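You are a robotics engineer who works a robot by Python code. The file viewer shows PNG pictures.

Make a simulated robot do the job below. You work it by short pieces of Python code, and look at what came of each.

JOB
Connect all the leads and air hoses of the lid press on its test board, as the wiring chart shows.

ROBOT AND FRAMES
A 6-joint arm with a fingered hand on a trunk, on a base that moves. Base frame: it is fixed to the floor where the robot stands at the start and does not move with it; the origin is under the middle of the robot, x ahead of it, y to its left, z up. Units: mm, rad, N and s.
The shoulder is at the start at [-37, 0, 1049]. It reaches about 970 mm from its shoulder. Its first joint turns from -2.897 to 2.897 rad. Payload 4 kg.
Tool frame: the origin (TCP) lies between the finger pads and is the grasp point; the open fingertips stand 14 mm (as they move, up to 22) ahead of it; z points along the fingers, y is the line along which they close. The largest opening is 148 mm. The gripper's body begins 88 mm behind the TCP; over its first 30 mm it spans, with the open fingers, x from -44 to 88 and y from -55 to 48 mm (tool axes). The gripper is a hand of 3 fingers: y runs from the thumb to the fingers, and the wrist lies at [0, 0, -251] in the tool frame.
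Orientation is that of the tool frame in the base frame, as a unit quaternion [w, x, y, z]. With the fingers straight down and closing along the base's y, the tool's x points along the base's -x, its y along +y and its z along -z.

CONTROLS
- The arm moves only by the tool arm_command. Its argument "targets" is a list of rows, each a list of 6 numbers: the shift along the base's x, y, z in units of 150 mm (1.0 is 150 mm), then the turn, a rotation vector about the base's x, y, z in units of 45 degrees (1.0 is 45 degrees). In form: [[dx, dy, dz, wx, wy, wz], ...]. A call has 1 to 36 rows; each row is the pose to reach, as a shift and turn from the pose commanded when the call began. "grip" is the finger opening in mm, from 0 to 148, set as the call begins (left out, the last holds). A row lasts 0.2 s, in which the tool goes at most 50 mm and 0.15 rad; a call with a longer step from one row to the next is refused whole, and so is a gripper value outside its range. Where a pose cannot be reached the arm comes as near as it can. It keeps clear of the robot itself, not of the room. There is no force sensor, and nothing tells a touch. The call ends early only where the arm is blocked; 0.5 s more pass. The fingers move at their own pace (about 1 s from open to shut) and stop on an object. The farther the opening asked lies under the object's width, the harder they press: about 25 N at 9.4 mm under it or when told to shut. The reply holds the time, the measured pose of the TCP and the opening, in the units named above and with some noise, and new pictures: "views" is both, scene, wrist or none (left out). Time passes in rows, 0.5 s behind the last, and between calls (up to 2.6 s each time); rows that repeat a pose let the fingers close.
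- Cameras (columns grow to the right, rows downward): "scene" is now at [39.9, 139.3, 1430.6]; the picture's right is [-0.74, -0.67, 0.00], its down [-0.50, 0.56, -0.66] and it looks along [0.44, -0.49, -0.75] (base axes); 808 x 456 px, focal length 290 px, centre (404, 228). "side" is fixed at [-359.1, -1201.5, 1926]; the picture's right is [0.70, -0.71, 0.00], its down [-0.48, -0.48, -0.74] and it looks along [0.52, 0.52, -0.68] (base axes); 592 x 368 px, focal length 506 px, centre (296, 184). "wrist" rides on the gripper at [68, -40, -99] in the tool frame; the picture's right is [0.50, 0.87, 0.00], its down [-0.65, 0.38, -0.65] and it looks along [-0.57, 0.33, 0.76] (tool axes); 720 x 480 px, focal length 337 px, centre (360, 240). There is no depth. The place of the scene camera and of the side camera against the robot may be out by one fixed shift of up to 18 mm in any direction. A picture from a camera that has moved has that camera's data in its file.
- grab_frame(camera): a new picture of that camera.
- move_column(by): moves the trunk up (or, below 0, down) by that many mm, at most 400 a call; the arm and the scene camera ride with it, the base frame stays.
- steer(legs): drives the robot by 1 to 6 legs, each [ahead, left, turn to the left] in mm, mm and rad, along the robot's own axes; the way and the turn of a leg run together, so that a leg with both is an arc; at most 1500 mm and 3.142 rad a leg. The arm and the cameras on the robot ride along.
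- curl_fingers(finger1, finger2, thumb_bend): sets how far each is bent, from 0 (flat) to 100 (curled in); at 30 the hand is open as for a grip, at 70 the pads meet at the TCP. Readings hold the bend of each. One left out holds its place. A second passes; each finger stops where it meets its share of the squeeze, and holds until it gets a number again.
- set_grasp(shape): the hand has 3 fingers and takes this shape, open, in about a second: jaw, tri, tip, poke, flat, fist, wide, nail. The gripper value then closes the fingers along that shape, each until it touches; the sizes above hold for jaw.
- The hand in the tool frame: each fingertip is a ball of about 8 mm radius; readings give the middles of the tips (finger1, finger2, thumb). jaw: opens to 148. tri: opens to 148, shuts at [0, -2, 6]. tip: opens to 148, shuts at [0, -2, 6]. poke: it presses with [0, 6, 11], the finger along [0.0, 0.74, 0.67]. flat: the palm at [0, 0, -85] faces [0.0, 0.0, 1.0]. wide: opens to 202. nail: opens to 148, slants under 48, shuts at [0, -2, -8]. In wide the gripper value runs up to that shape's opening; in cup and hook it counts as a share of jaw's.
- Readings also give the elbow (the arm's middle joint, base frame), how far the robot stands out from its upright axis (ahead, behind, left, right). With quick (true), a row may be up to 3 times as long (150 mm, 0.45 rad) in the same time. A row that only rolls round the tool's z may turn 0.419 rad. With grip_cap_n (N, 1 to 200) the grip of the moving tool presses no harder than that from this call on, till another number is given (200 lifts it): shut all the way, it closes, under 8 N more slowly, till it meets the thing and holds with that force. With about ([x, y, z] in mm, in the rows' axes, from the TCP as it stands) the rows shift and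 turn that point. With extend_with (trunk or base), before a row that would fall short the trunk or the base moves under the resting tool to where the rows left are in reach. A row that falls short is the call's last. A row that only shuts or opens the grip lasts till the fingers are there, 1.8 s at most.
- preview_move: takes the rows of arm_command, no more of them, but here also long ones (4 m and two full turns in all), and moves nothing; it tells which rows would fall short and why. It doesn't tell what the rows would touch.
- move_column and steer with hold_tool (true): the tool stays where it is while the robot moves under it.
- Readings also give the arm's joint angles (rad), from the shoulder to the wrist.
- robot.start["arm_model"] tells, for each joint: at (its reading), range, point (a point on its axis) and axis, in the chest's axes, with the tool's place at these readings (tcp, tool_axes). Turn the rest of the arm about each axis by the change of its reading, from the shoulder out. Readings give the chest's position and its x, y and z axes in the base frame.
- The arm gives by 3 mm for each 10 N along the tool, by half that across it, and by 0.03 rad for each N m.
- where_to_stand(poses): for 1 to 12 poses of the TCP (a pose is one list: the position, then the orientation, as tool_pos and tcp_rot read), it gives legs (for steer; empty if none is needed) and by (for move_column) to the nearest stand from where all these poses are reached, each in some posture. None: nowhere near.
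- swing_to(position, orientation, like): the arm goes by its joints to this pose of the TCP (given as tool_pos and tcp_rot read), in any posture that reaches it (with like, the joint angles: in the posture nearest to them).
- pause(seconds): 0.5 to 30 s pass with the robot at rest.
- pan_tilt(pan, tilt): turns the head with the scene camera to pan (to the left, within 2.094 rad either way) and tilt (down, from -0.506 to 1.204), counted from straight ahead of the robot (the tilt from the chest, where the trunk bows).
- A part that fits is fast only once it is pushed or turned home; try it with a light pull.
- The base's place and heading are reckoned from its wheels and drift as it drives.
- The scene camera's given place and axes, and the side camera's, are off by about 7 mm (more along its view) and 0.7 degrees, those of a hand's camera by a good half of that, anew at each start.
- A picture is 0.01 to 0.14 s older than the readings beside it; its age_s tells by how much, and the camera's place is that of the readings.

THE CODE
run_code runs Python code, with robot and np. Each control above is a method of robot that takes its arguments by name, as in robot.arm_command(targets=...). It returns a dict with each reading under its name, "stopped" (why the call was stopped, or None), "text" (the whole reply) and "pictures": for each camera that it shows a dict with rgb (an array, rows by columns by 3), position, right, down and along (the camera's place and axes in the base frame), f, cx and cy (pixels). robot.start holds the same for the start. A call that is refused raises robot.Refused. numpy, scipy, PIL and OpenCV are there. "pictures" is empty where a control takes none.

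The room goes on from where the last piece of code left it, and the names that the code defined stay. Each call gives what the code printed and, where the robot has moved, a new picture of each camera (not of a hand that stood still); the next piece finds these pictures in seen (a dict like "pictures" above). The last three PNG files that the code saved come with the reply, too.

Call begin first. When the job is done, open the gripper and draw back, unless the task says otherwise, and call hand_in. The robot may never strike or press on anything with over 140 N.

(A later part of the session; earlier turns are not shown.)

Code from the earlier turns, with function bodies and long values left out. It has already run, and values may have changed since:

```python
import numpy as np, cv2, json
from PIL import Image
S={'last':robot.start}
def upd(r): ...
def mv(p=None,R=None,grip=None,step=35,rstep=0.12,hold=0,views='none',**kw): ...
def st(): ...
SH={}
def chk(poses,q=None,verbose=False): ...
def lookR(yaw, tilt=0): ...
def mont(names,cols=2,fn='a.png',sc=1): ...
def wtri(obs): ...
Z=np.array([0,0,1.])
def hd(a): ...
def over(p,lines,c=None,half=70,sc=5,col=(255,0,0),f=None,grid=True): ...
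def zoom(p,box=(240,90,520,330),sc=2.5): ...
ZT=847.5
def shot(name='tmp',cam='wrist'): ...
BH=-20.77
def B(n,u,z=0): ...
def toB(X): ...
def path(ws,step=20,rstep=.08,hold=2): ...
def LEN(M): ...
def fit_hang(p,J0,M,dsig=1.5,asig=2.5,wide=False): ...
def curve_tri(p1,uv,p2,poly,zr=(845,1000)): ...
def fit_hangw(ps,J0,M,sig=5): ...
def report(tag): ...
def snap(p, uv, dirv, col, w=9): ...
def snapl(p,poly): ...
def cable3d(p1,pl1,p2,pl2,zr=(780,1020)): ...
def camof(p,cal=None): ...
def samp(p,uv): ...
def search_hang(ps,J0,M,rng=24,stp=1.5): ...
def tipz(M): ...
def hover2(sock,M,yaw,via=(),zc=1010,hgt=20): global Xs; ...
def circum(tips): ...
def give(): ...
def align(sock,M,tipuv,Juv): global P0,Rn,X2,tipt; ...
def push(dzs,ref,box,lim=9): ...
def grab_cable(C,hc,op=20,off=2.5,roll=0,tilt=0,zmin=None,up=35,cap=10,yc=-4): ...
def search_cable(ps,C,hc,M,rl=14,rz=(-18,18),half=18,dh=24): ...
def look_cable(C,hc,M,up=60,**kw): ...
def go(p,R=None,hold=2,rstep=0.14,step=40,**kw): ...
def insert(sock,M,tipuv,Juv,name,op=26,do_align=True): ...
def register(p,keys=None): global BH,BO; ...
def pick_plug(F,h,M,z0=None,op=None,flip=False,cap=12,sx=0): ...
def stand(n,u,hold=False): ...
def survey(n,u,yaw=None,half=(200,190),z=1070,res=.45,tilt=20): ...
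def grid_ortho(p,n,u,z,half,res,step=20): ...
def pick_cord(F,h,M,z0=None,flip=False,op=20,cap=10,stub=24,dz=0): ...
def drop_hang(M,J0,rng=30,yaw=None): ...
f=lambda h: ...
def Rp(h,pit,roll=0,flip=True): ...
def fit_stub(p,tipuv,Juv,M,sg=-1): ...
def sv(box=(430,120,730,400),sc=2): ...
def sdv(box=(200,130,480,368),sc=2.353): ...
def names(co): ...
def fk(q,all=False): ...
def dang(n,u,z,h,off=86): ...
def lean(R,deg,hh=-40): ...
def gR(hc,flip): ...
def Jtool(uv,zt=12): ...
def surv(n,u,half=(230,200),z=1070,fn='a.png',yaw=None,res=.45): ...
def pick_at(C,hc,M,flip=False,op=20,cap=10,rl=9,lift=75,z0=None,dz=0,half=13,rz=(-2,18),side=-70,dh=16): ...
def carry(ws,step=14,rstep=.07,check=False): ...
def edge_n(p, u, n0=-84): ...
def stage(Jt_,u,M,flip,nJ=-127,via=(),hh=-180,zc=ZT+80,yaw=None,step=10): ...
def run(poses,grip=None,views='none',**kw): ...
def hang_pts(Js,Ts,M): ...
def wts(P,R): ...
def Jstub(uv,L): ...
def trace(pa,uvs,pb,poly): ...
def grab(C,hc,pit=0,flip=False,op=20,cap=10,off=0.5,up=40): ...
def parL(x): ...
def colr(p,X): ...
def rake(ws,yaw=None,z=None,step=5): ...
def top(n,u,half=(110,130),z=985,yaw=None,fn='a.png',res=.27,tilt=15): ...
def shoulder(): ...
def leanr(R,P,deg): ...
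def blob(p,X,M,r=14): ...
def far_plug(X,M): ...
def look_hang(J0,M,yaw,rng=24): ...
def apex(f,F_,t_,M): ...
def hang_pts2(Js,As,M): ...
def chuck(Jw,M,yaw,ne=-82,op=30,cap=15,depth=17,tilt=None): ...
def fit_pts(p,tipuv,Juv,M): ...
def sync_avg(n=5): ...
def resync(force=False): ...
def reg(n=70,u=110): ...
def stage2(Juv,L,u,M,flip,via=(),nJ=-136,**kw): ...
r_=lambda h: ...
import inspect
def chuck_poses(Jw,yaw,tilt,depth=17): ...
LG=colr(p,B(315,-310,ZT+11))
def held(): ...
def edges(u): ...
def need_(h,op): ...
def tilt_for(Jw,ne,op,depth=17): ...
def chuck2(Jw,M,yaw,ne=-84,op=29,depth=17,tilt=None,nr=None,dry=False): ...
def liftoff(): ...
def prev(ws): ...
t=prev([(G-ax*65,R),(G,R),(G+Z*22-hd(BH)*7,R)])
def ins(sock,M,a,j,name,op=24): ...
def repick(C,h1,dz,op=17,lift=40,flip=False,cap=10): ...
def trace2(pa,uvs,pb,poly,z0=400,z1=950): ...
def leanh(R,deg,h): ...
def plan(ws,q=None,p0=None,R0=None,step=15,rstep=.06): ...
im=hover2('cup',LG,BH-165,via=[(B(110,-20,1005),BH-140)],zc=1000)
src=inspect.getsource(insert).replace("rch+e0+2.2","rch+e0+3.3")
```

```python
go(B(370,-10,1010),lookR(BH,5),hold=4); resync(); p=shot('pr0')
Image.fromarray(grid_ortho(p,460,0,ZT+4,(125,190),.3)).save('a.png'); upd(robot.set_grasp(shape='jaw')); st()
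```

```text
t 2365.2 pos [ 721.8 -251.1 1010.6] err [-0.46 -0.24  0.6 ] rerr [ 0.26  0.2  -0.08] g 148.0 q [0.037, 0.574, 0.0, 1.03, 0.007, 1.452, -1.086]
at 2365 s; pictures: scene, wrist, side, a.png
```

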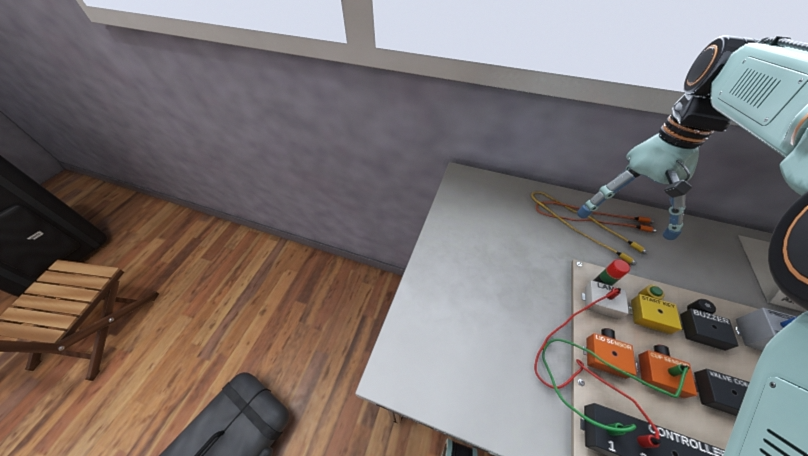

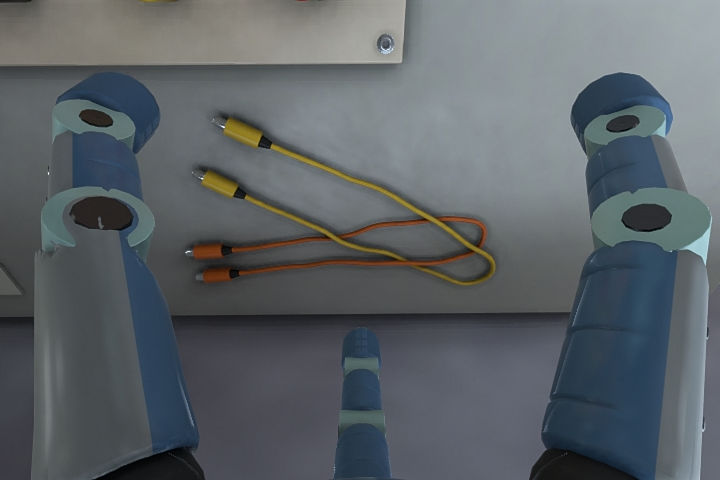

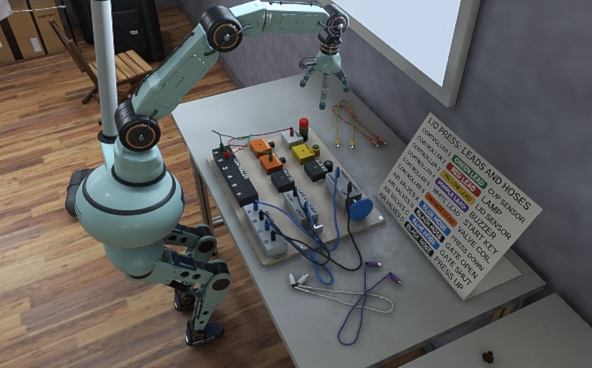

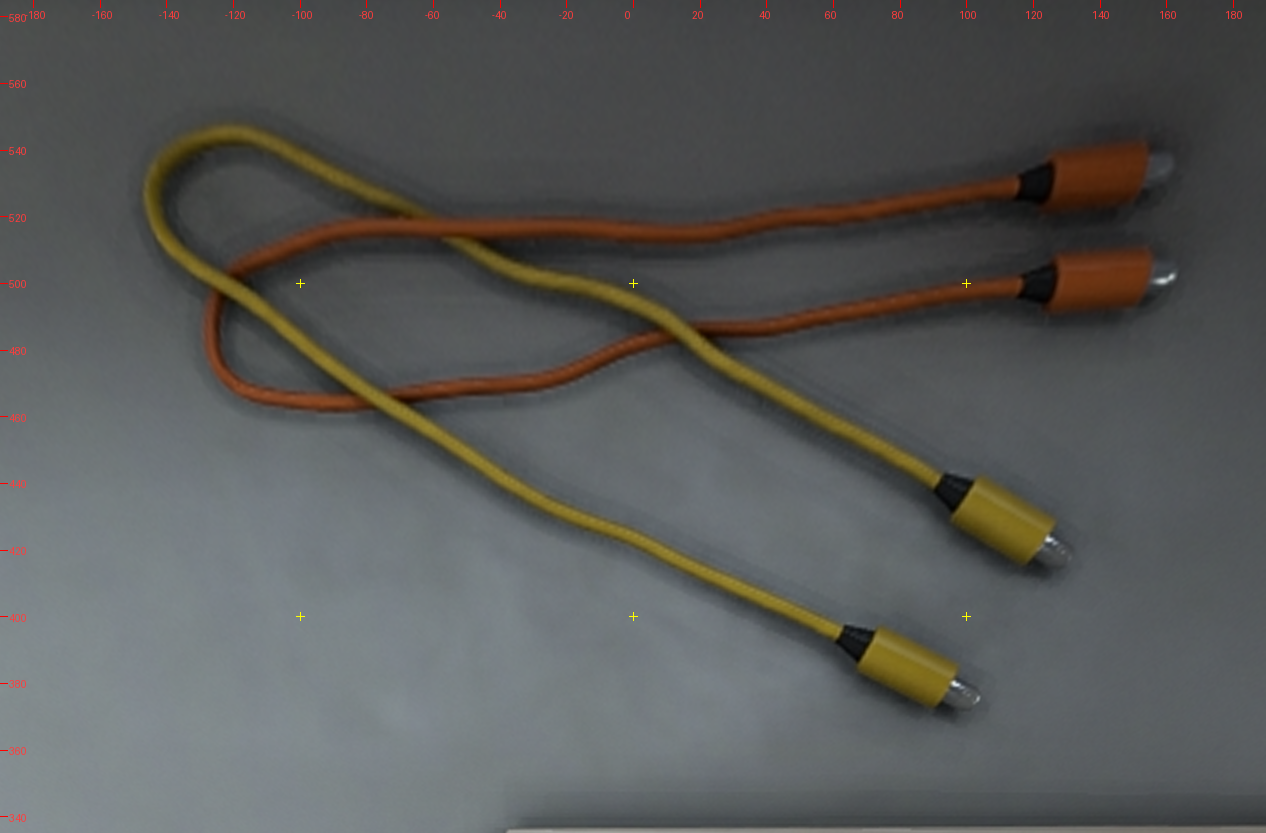

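```python
LY=colr(p,B(385,82,ZT+11)); LO=colr(p,B(500,140,ZT+11))
C=B(405,41,ZT+3.5)
h1=pick_at(C,BH-114,LY,flip=False,op=17,dz=-1.3,rz=(-2,6),rl=6,lift=80,half=10)
Image.fromarray(over(SH['k1'],[],c=(360,190),half=110,sc=3)).save('c.png')
```

```text
[125.06 166.78]
[148.26 154.25]
cable [403.17  40.19 853.  ] head-BH -114 slope -10 score 60
[[8.7, 4.2, 7.4], [-7.5, 5.3, 7.0], [-0.1, -7.5, 7.5]]
tip radii [9.66 8.39 7.5 ]
at 2379 s; pictures: scene, wrist, side, b.png, c.png
```

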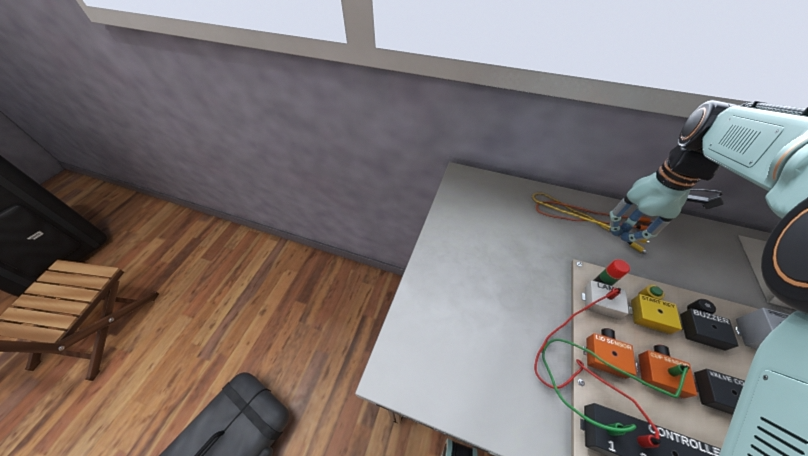

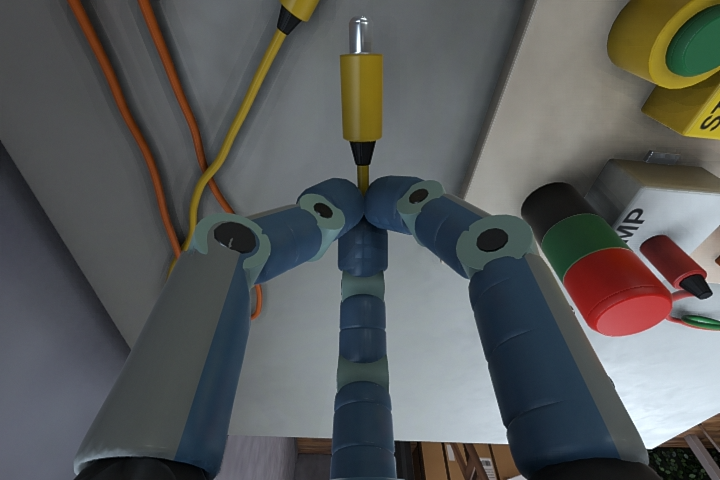

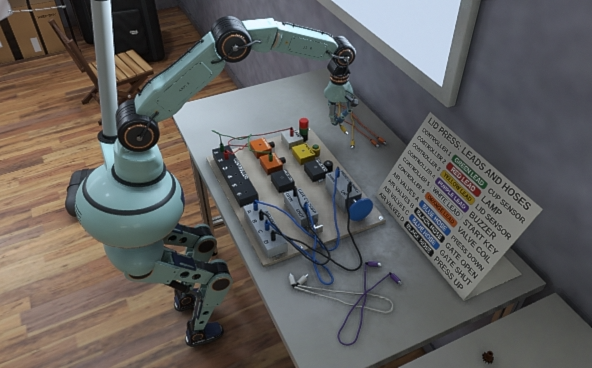

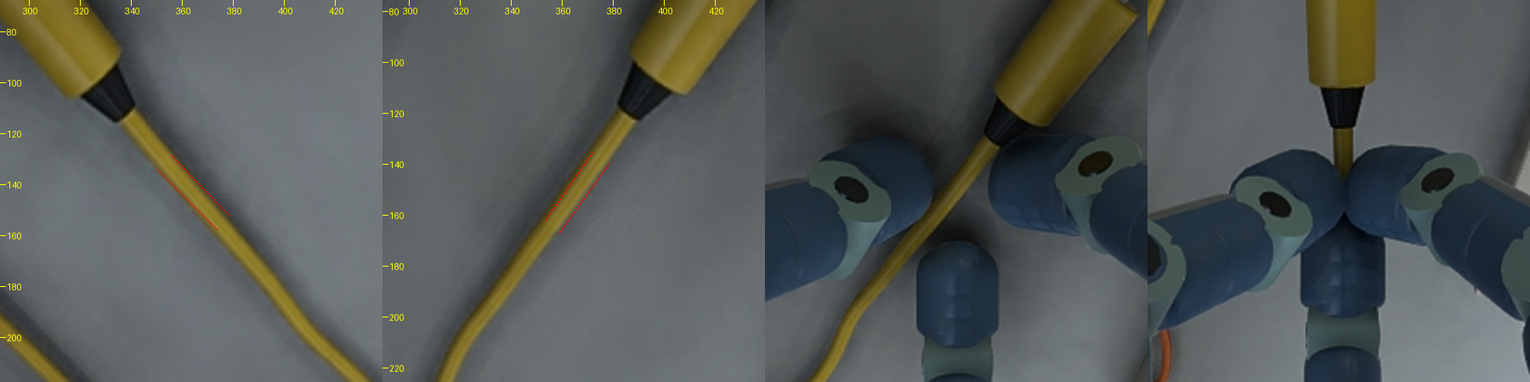

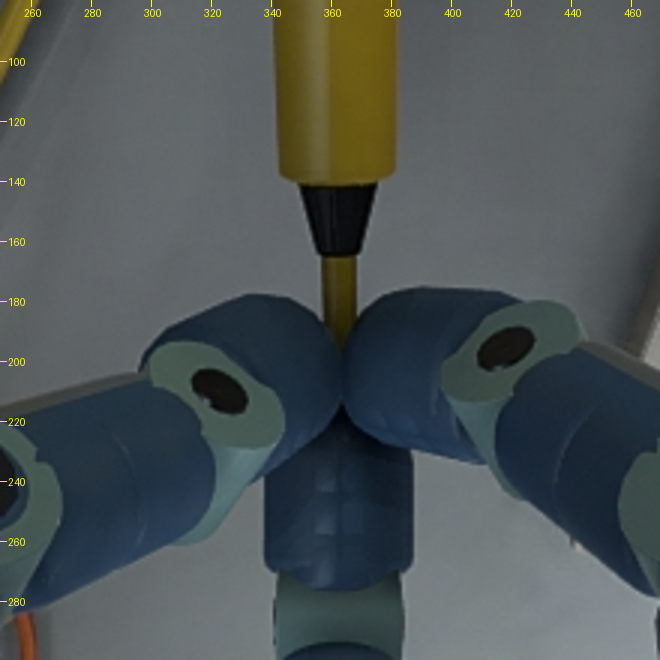

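```python
mv(np.r_[S['p'][:2],ZT+125],step=10)
carry([(B(405,-60,ZT+135),gR(BH-125,False)),(B(370,-190,ZT+150),gR(BH-170,False))],step=12); a=sv((380,130,720,330),2.4)
carry([(B(300,-310,ZT+170),gR(BH-215,False))],step=10); b=sv((380,130,720,330),2.4); mont([a,b],1)
```

```text
tip radii [8.96 7.13 7.5 ]
tip radii [8.96 7.38 7.5 ]
at 2389 s; pictures: scene, wrist, side, a.png
```

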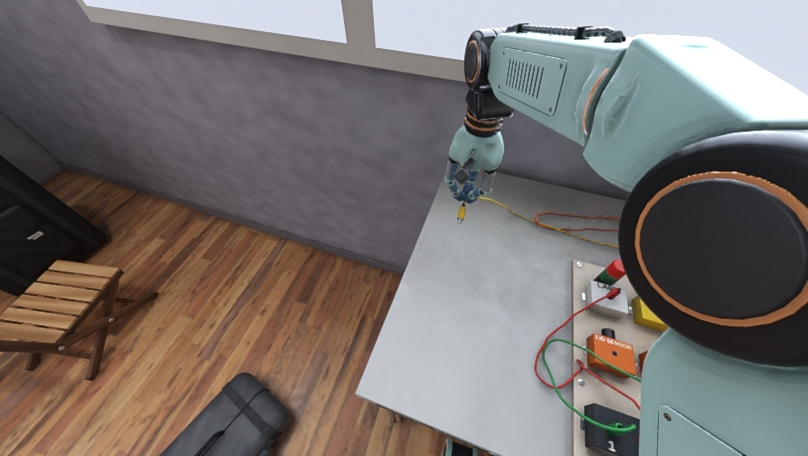

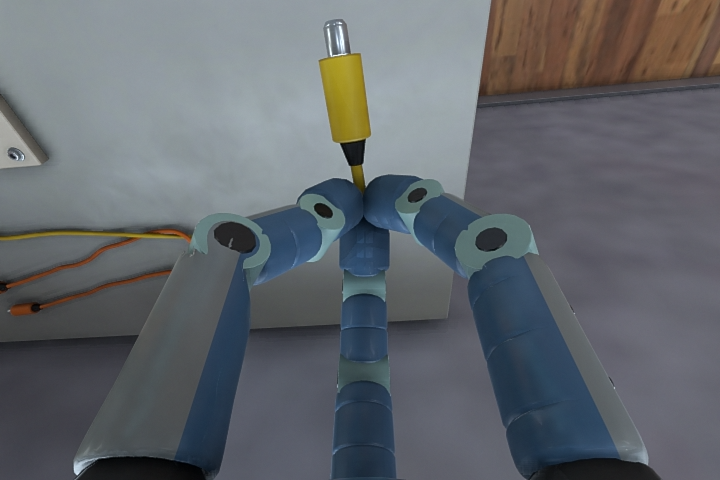

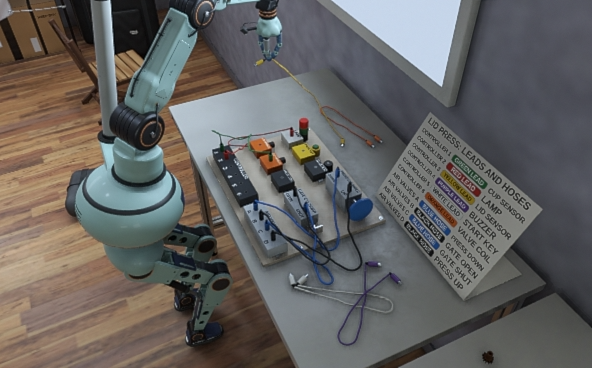

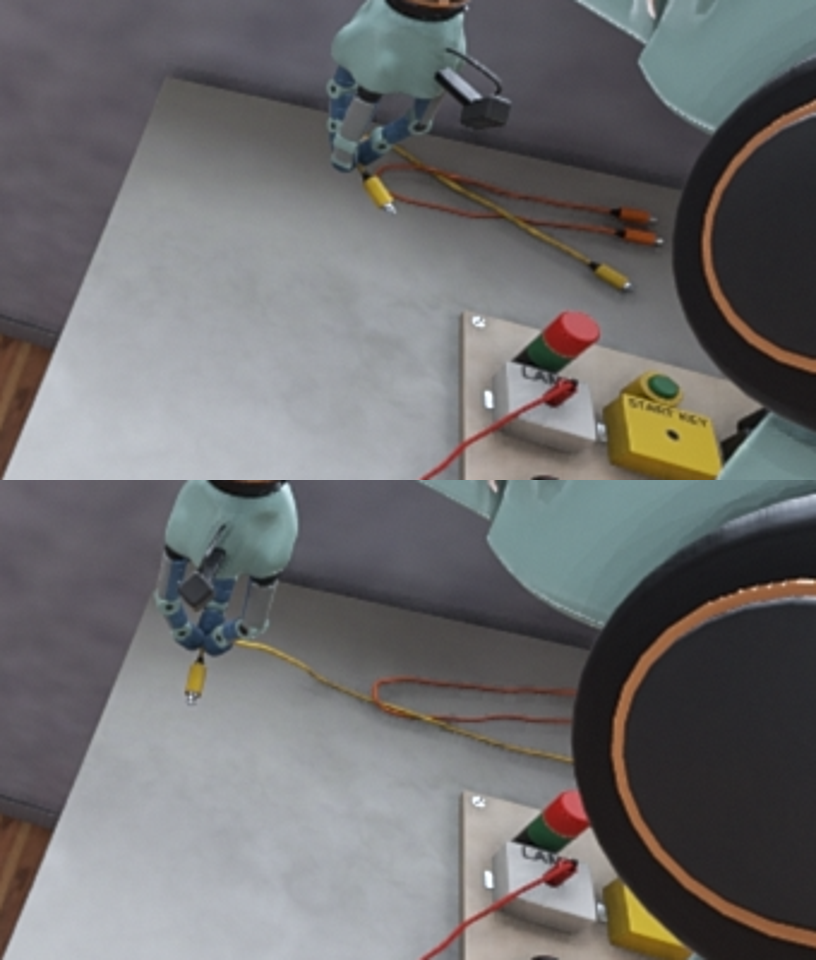

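```python
ims=[]
for w in [(B(250,-345,ZT+240),gR(BH-220,False)),(B(190,-360,ZT+280),gR(BH-220,False)),(B(110,-360,ZT+280),gR(BH-215,False))]:
    carry([w],step=10); ims.append(sdv((220,20,420,170),3))
mont(ims,3)
```

```text
tip radii [8.96 7.38 7.5 ]
tip radii [8.96 7.38 7.5 ]
tip radii [8.96 7.38 7.5 ]
at 2397 s; pictures: scene, wrist, side, a.png
```

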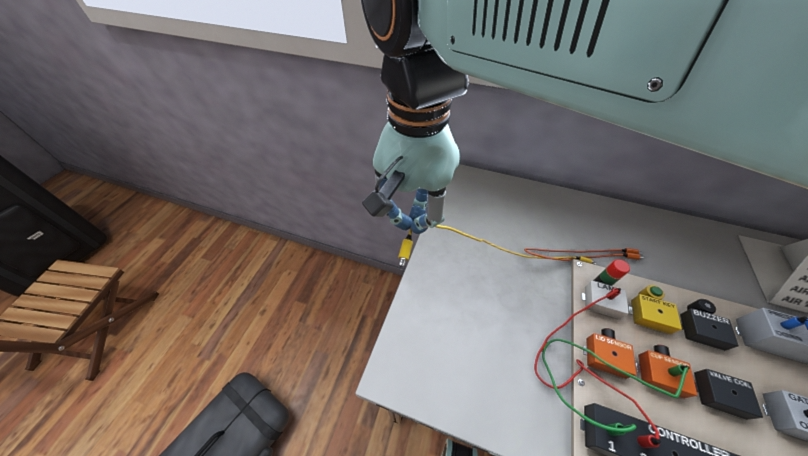

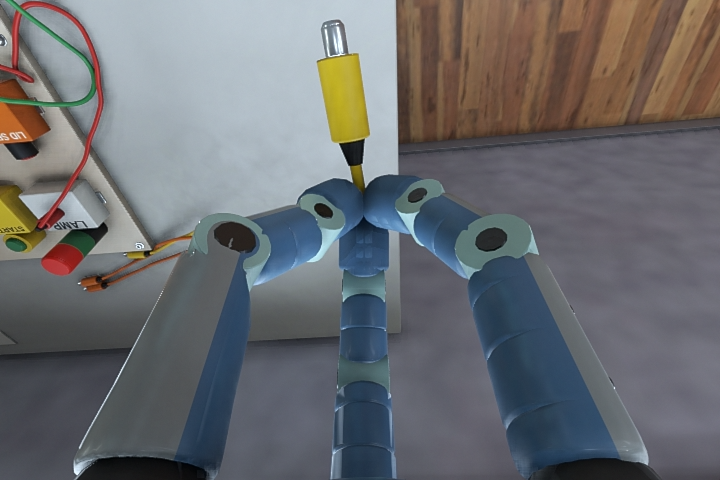

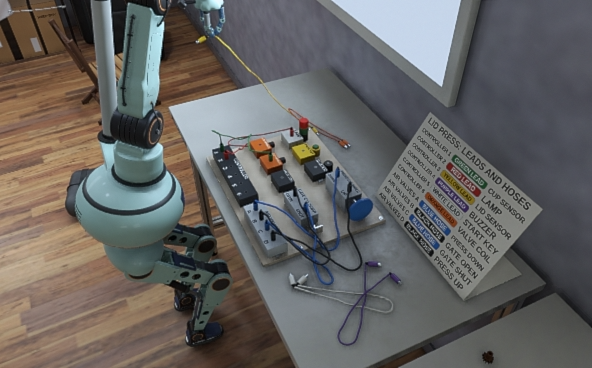

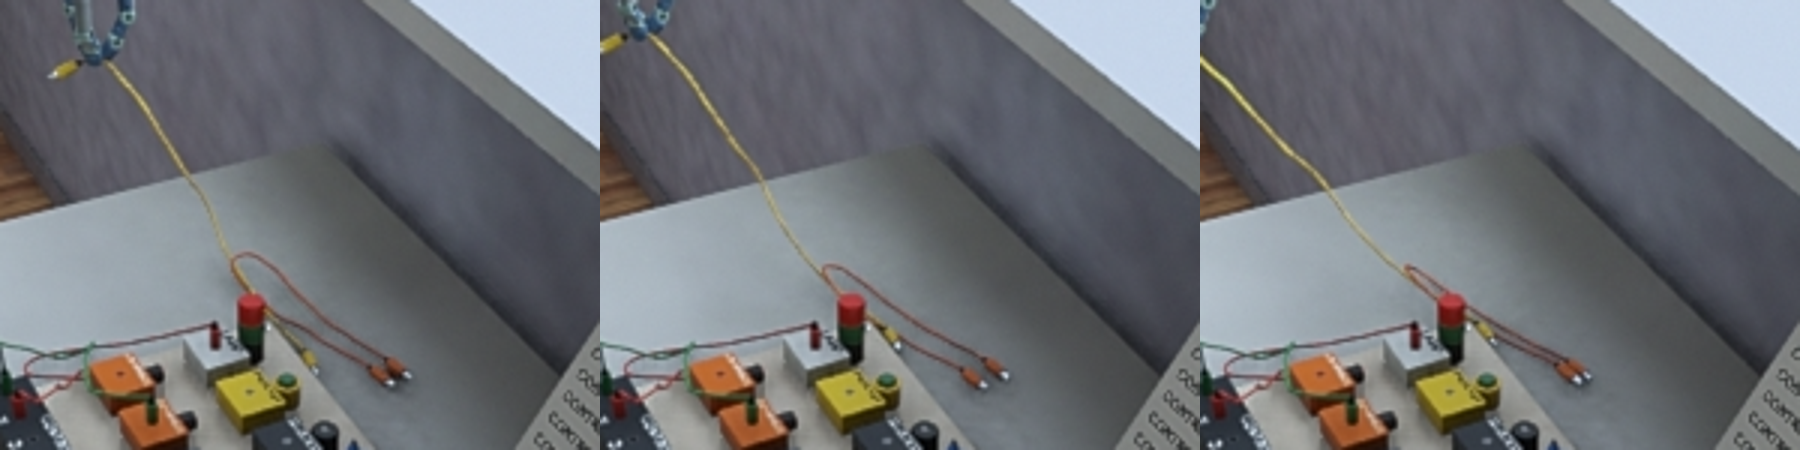

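```python
ims=[]
for w in [(B(170,-300,ZT+370),gR(BH-215,False)),(B(200,-270,ZT+440),gR(BH-215,False))]:
    print(chk(plan([w]))); carry([w],step=12); ims.append(sdv((220,20,420,170),3))
mont(ims,2)
```

```text
(np.float64(0.3304843376792317), np.float64(0.046155883673739684), array([-0.69,  0.15,  0.  ,  1.17, -0.11,  1.68, -0.29]))
tip radii [8.96 7.38 7.5 ]
(np.float64(0.04896232805538214), np.float64(0.09067333928037047), array([-0.61,  0.28,  0.  ,  0.76, -0.11,  1.96, -0.4 ]))
tip radii [8.96 7.38 7.5 ]
at 2402 s; pictures: scene, wrist, side, a.png
```

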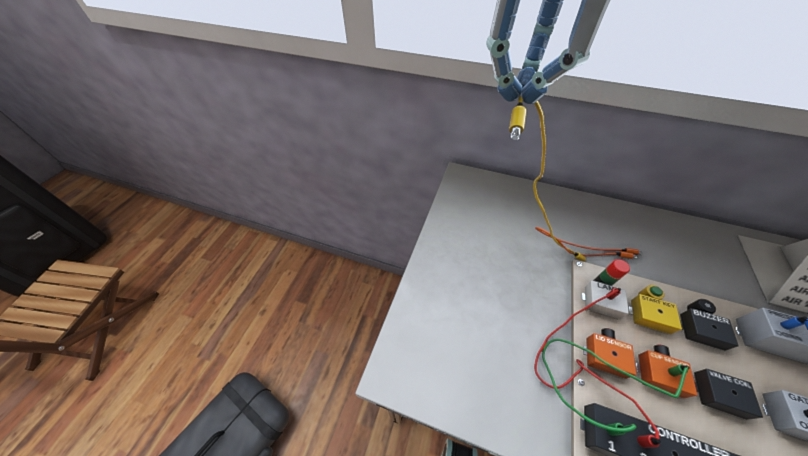

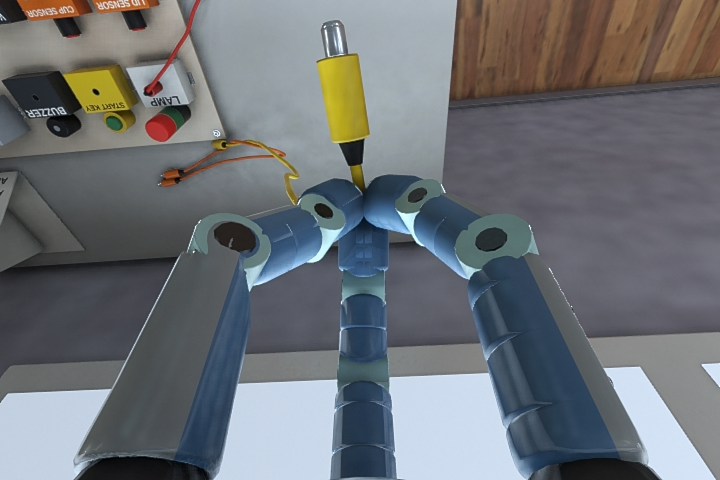

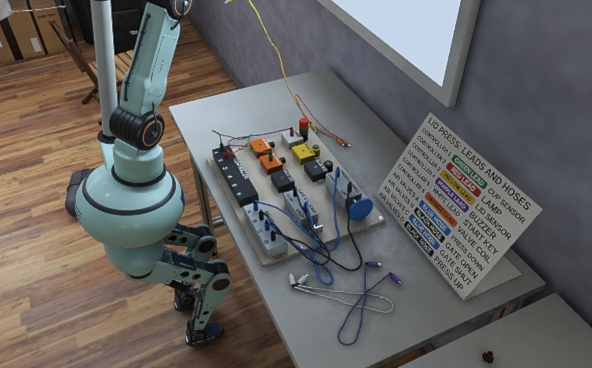

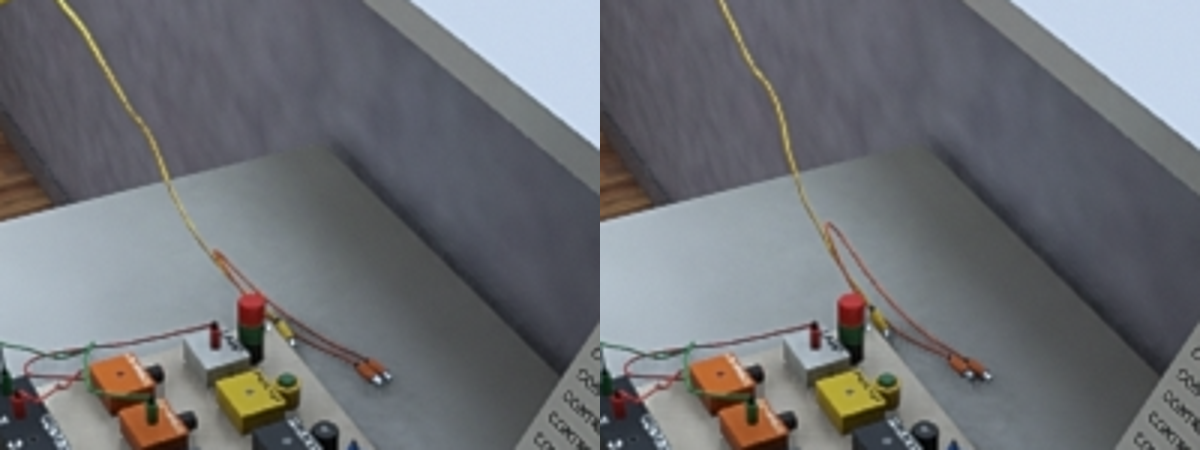

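```python
def shake(d,n=4):
    p=S['p'].copy(); R=S['R']; ps=[]
    for k in range(n): ps+=[(p+d,R),(p+d,R),(p,R),(p,R)]
    run(ps+[(p,R)]*3)
shake(-Z*35,3); a=sdv((220,20,420,170),3)
r=upd(robot.move_column(by=100)); sync_avg(3); st(); b=sdv((220,20,420,170),3)
shake(-Z*35,3); c=sdv((220,20,420,170),3); mont([a,b,c],3)
```

```text
sync [-1.92  0.02 99.43] [-0.36  0.06  0.26]
t 2409.1 pos [ 656.4   53.2 1387. ] err [-0.07  0.03  0.07] rerr [ 0. -0. -0.] g 0.0 q [-0.585, 0.25, 0.0, 0.92, -0.059, 1.888, -0.401]
at 2413 s; pictures: scene, wrist, side, a.png
```

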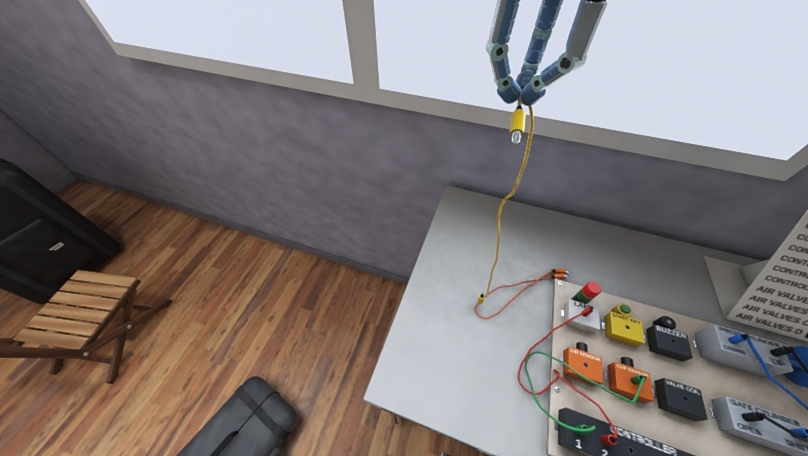

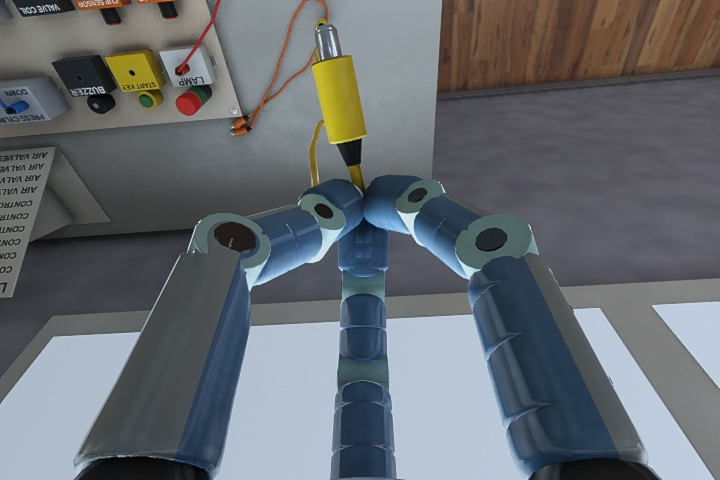

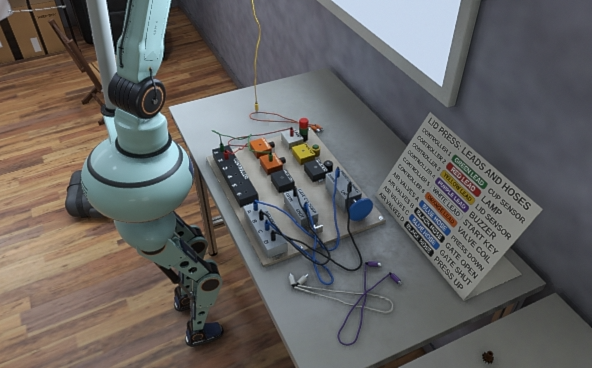

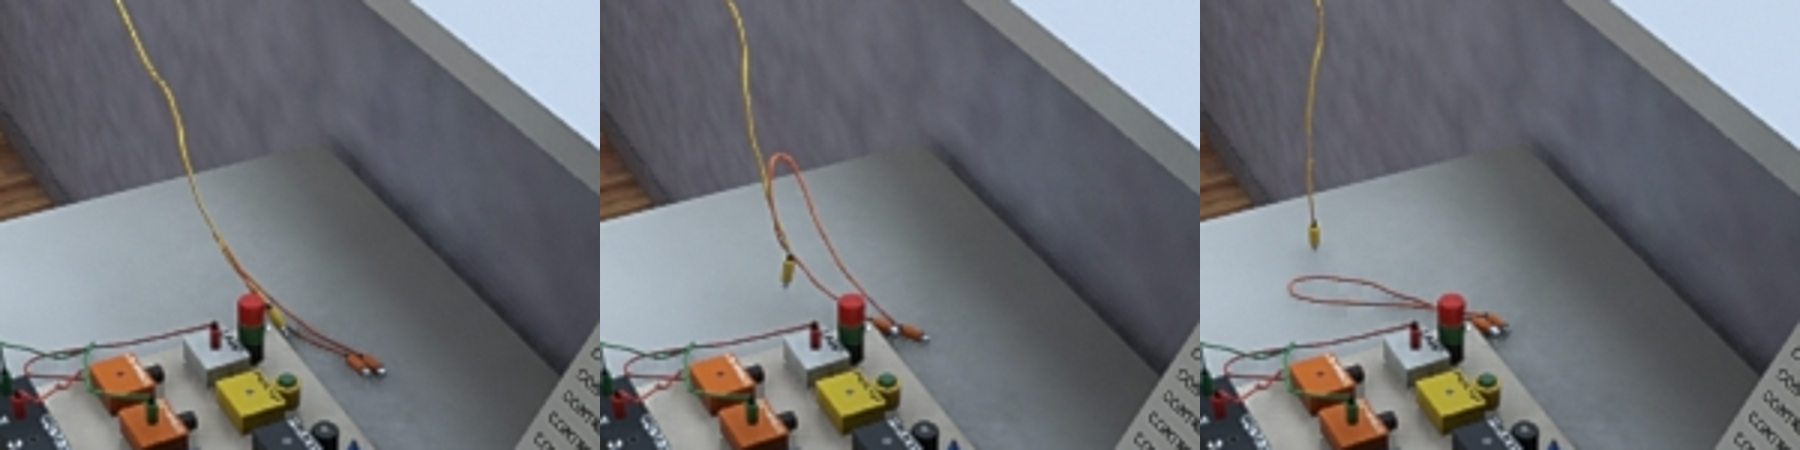

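```python
mv(S['p']+Z*20,step=8,hold=2)
stand(-255,-50,hold=True); sync_avg(3)
w=[(B(50,-285,1405),gR(BH-180,False)),(B(-105,-280,1405),gR(BH-180,False))]; print(chk(plan(w))); prev(w)
a=shot('sc','scene'); b=shot('sd','side'); mont([zoom(a,(400,200,600,400),3),zoom(b,(200,40,320,160),5)])
```

```text
stand [-219.22  -37.15    0.  ] -0.377
sync [-0.77 -0.03  0.5 ] [-0.  0.  0.]
(np.float64(0.01875809699473807), np.float64(0.0731710106963146), array([-1.26, -0.26,  0.  ,  1.52, -0.1 ,  1.85, -0.34]))
would fall short: row 2 (row 2: the arm would meet the robot's body; short by 155.0 mm and 0.0 rad; no clear posture reaches the last pose from here; it does with the base 0.0 mm ahead and 200.0 to the left; it does with the tool turned by [0.471, 0.209, 0.0] rad about the base axes; with extend_with the robot looks for a place from which the rows are in reach)
fingertips at the last pose, as now
at 2423 s; pictures: scene, wrist, side, a.png
```

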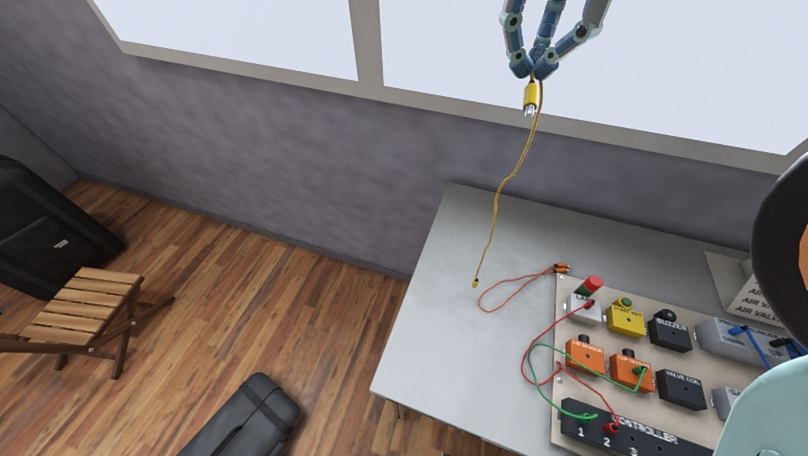

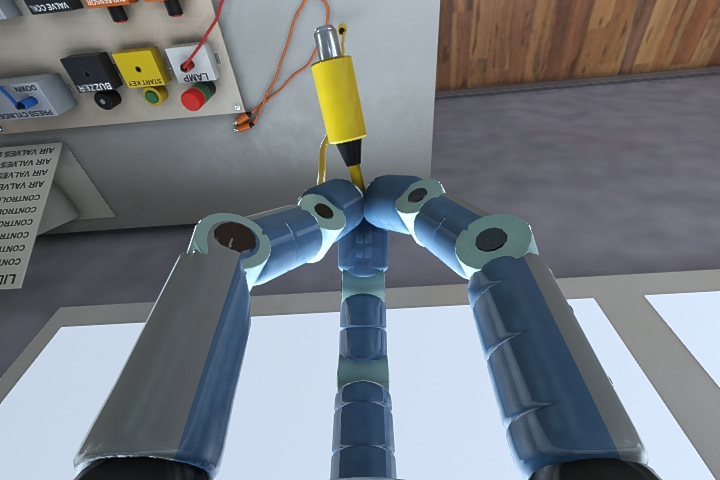

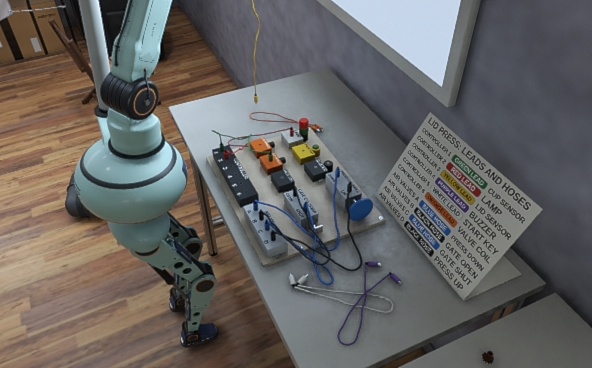

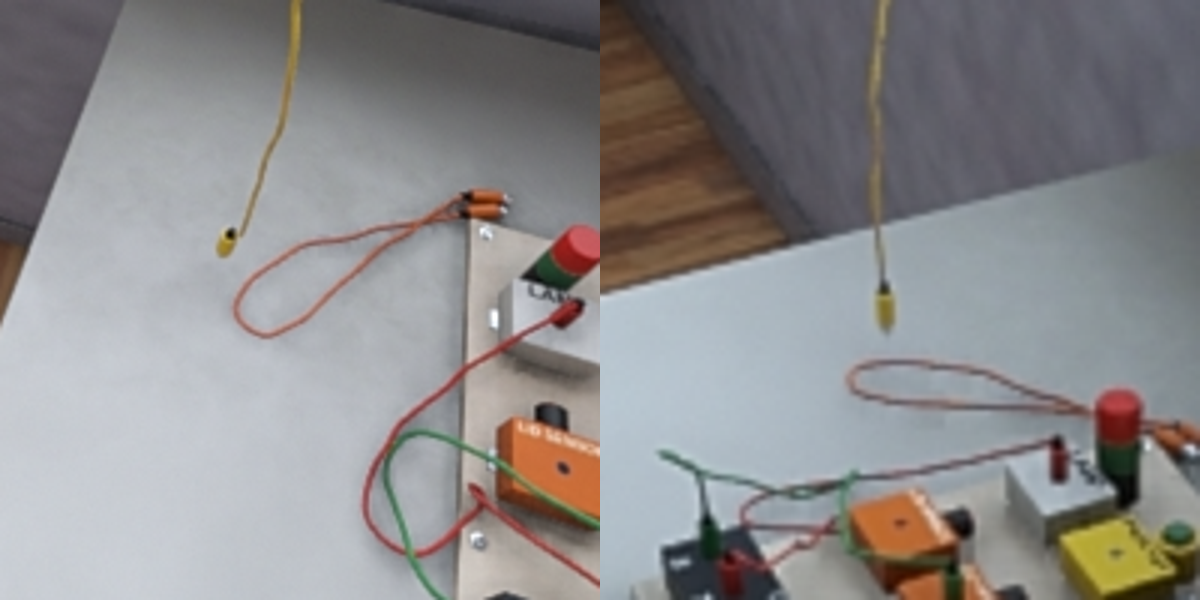

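```python
run(path([(B(130,-285,1400),gR(BH-195,False))],step=10)); stand(-400,-40); sync_avg(3); print(toB(S['p']))
w=[(B(-110,-280,1395),gR(BH-180,False))]; print(chk(plan(w))); t=prev(w)
if 'every row' in t:
    run(path(w,step=8,hold=8)); upd(robot.pause(seconds=5)); X=far_plug(S['p']-Z*505,LY)
```

```text
Traceback (most recent call last):
  File "code251", line 1, in <module>
    run(path([(B(130,-285,1400),gR(BH-195,False))],step=10)); stand(-400,-40); sync_avg(3); print(toB(S['p']))
        ~~~~^^^^^^^^^^^^^^^^^^^^^^^^^^^^^^^^^^^^^^^^^^^^^^^
  File "code35", line 21, in path
    if c[0]<0.02 or c[1]>0.45: raise Exception('bad path %s'%(c,))
                               ^^^^^^^^^^^^^^^^^^^^^^^^^^^^^^^^^^^
Exception: bad path (np.float64(0.009837957052458712), np.float64(0.05210754853847499), array([-0.67,  0.15,  0.  ,  1.02, -0.06,  1.89, -0.66]))
at 2423 s; pictures: none, as the robot has not moved
```

```python
mv(B(130,-285,1400),gR(BH-195,False),step=10,hold=2); stand(-400,-40); sync_avg(3); print(toB(S['p']))
w=[(B(-110,-280,1395),gR(BH-180,False))]; print(chk(plan(w))); t=prev(w)
if 'every row' in t:
    run(path(w,step=8,hold=8)); upd(robot.pause(seconds=5)); X=far_plug(S['p']-Z*505,LY)
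```

```text
stand [-397.75  -36.09    0.  ] -0.373
sync [0. 0. 0.] [0.04 0.11 0.  ]
[ -50.75 -286.54 1398.5 ]
(np.float64(0.15249559024670356), np.float64(0.06679197131325654), array([-0.76, -0.01,  0.  ,  1.27, -0.07,  1.82, -0.83]))
every row is in reach
fingertips at the last pose, as now bent (base frame): [[368.0, 181.0, 1389.0], [382.0, 176.0, 1389.0], [371.0, 167.0, 1389.0]]
plug [ -94.87 -258.77  948.93] [[1.2, -7.3], [-3.5, 2.5]]
at 2453 s; pictures: scene, wrist, side
```

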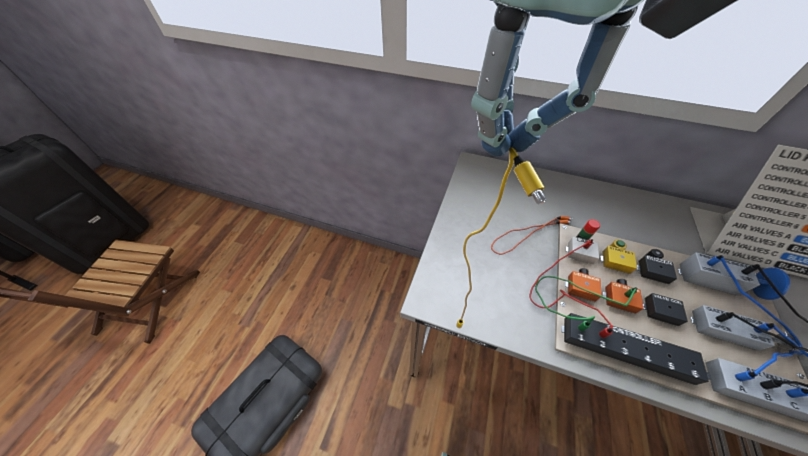

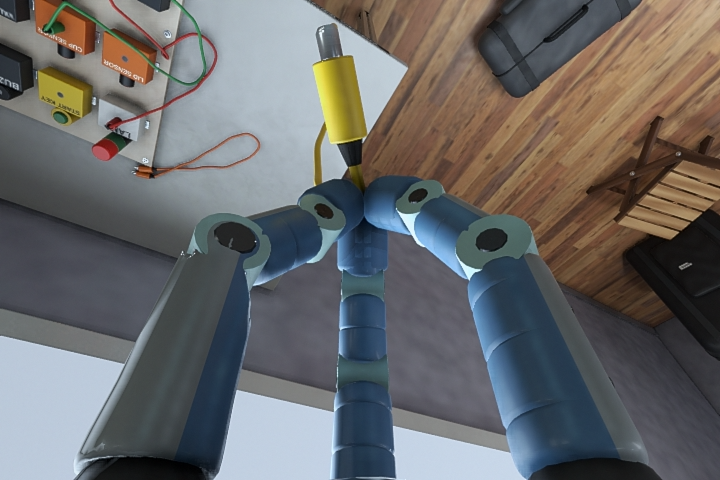

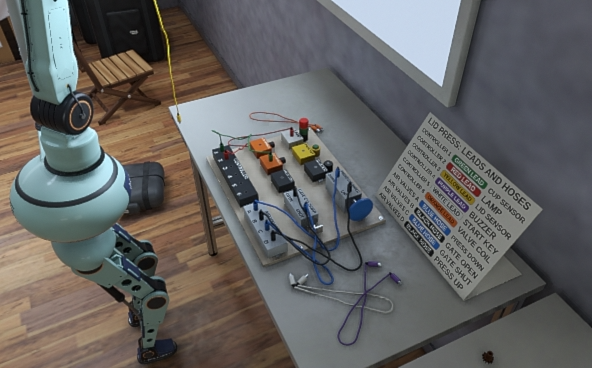

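```python
X,e=wtri([(SH['sc'],460,324),(SH['sd'],178.5,118)]); print(toB(X),e, toB(S['p']))
mv(B(-135,-285,1395),step=5,hold=5)
r=upd(robot.move_column(by=-100)); sync_avg(3); st()
mv(B(-130,-285,1215),step=10,hold=6); X=far_plug(X-Z*180-hd(BH)*20,LY)
```

```text
[ -83.45 -249.37  886.93] [[0.3, -2.2], [-1.1, 0.8]] [-110. -280. 1395.]
sync [  2.35  -1.29 -98.4 ] [ 0.27  0.18 -0.25]
t 2463.2 pos [ 354.1  187.6 1296.5] err [-0.   0.  -0.1] rerr [-0.  0. -0.] g 0.0 q [-0.867, -0.051, 0.0, 1.225, -0.138, 1.847, -0.749]
plug [-106.   -260.69  706.24] [[0.4, -2.4], [-1.2, 0.8]]
at 2467 s; pictures: scene, wrist, side
```

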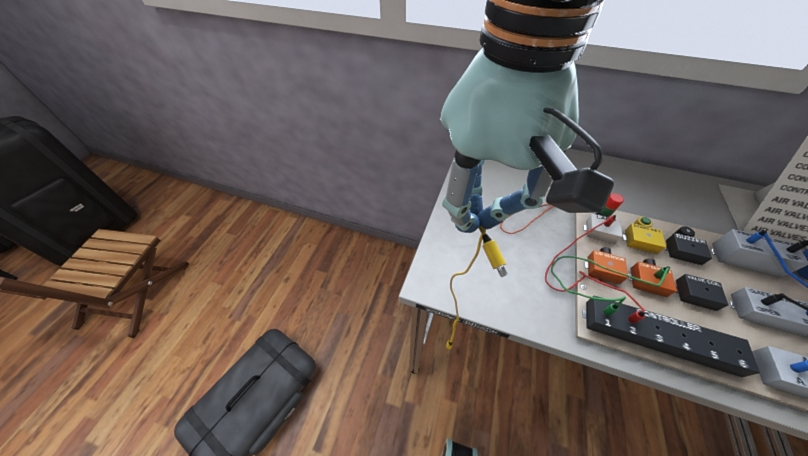

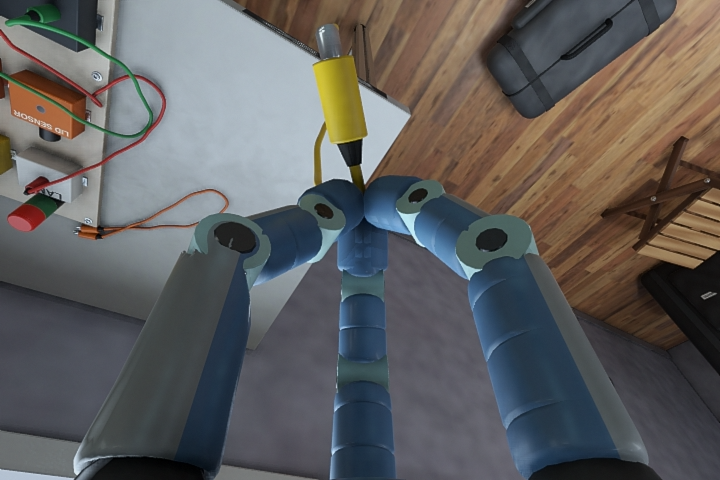

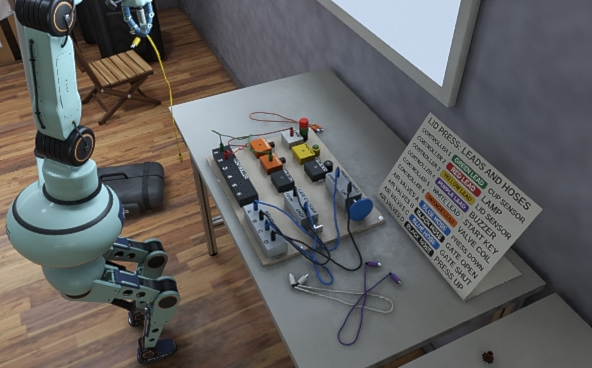

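```python
carry([(B(-10,-280,1207),gR(BH-215,False)),(B(105,-280,1165),gR(BH-260,False)),(B(190,-280,1100),gR(BH-295,False))],step=10)
stand(-265,-70,hold=True); sync_avg(3)
carry([(B(255,-283,1020),gR(BH-320,False)),(B(300,-285,ZT+60),gR(BH-330,False)),(B(312,-285,ZT+26),gR(BH-330,False))],step=8)
X=far_plug(B(-100,-262,760),LY); mont([sv((330,150,630,450),2),sdv((140,60,340,260),3)])
```

```text
Traceback (most recent call last):
  File "code254", line 1, in <module>
    carry([(B(-10,-280,1207),gR(BH-215,False)),(B(105,-280,1165),gR(BH-260,False)),(B(190,-280,1100),gR(BH-295,False))],step=10)
    ~~~~~^^^^^^^^^^^^^^^^^^^^^^^^^^^^^^^^^^^^^^^^^^^^^^^^^^^^^^^^^^^^^^^^^^^^^^^^^^^^^^^^^^^^^^^^^^^^^^^^^^^^^^^^^^^^^^^^^^^^^^^
  File "code123", line 2, in carry
    run(path(ws,step=step,rstep=rstep,hold=3)); ok=held(); resync()
        ~~~~^^^^^^^^^^^^^^^^^^^^^^^^^^^^^^^^^
  File "code35", line 21, in path
    if c[0]<0.02 or c[1]>0.45: raise Exception('bad path %s'%(c,))
                               ^^^^^^^^^^^^^^^^^^^^^^^^^^^^^^^^^^^
Exception: bad path (-9, np.float64(0.41804455151999365), array([-0.41,  1.09,  0.  , -0.23, -0.08,  2.11,  0.8 ]))
at 2467 s; pictures: none, as the robot has not moved
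```

```python
carry([(B(-10,-280,1205),gR(BH-215,False)),(B(70,-280,1175),gR(BH-245,False))],step=10)
stand(-255,-80,hold=True); sync_avg(3)
carry([(B(180,-280,1100),gR(BH-290,False)),(B(250,-283,1015),gR(BH-320,False)),(B(295,-285,ZT+60),gR(BH-330,False)),(B(308,-285,ZT+26),gR(BH-330,False))],step=8)
X=far_plug(B(-100,-262,760),LY); mont([sv((330,150,630,450),2),sdv((140,60,340,260),3)])
```

```text
tip radii [8.96 7.58 7.5 ]
stand [-255.44  -80.45    0.  ] -0.377
sync [ 0.6   0.33 -0.67] [-0. -0. -0.]
tip radii [9.68 5.61 7.5 ]
plug [-130.37 -260.69  756.18] [[-1.1, 4.7], [2.1, -0.8]]
at 2489 s; pictures: scene, wrist, side, a.png
```

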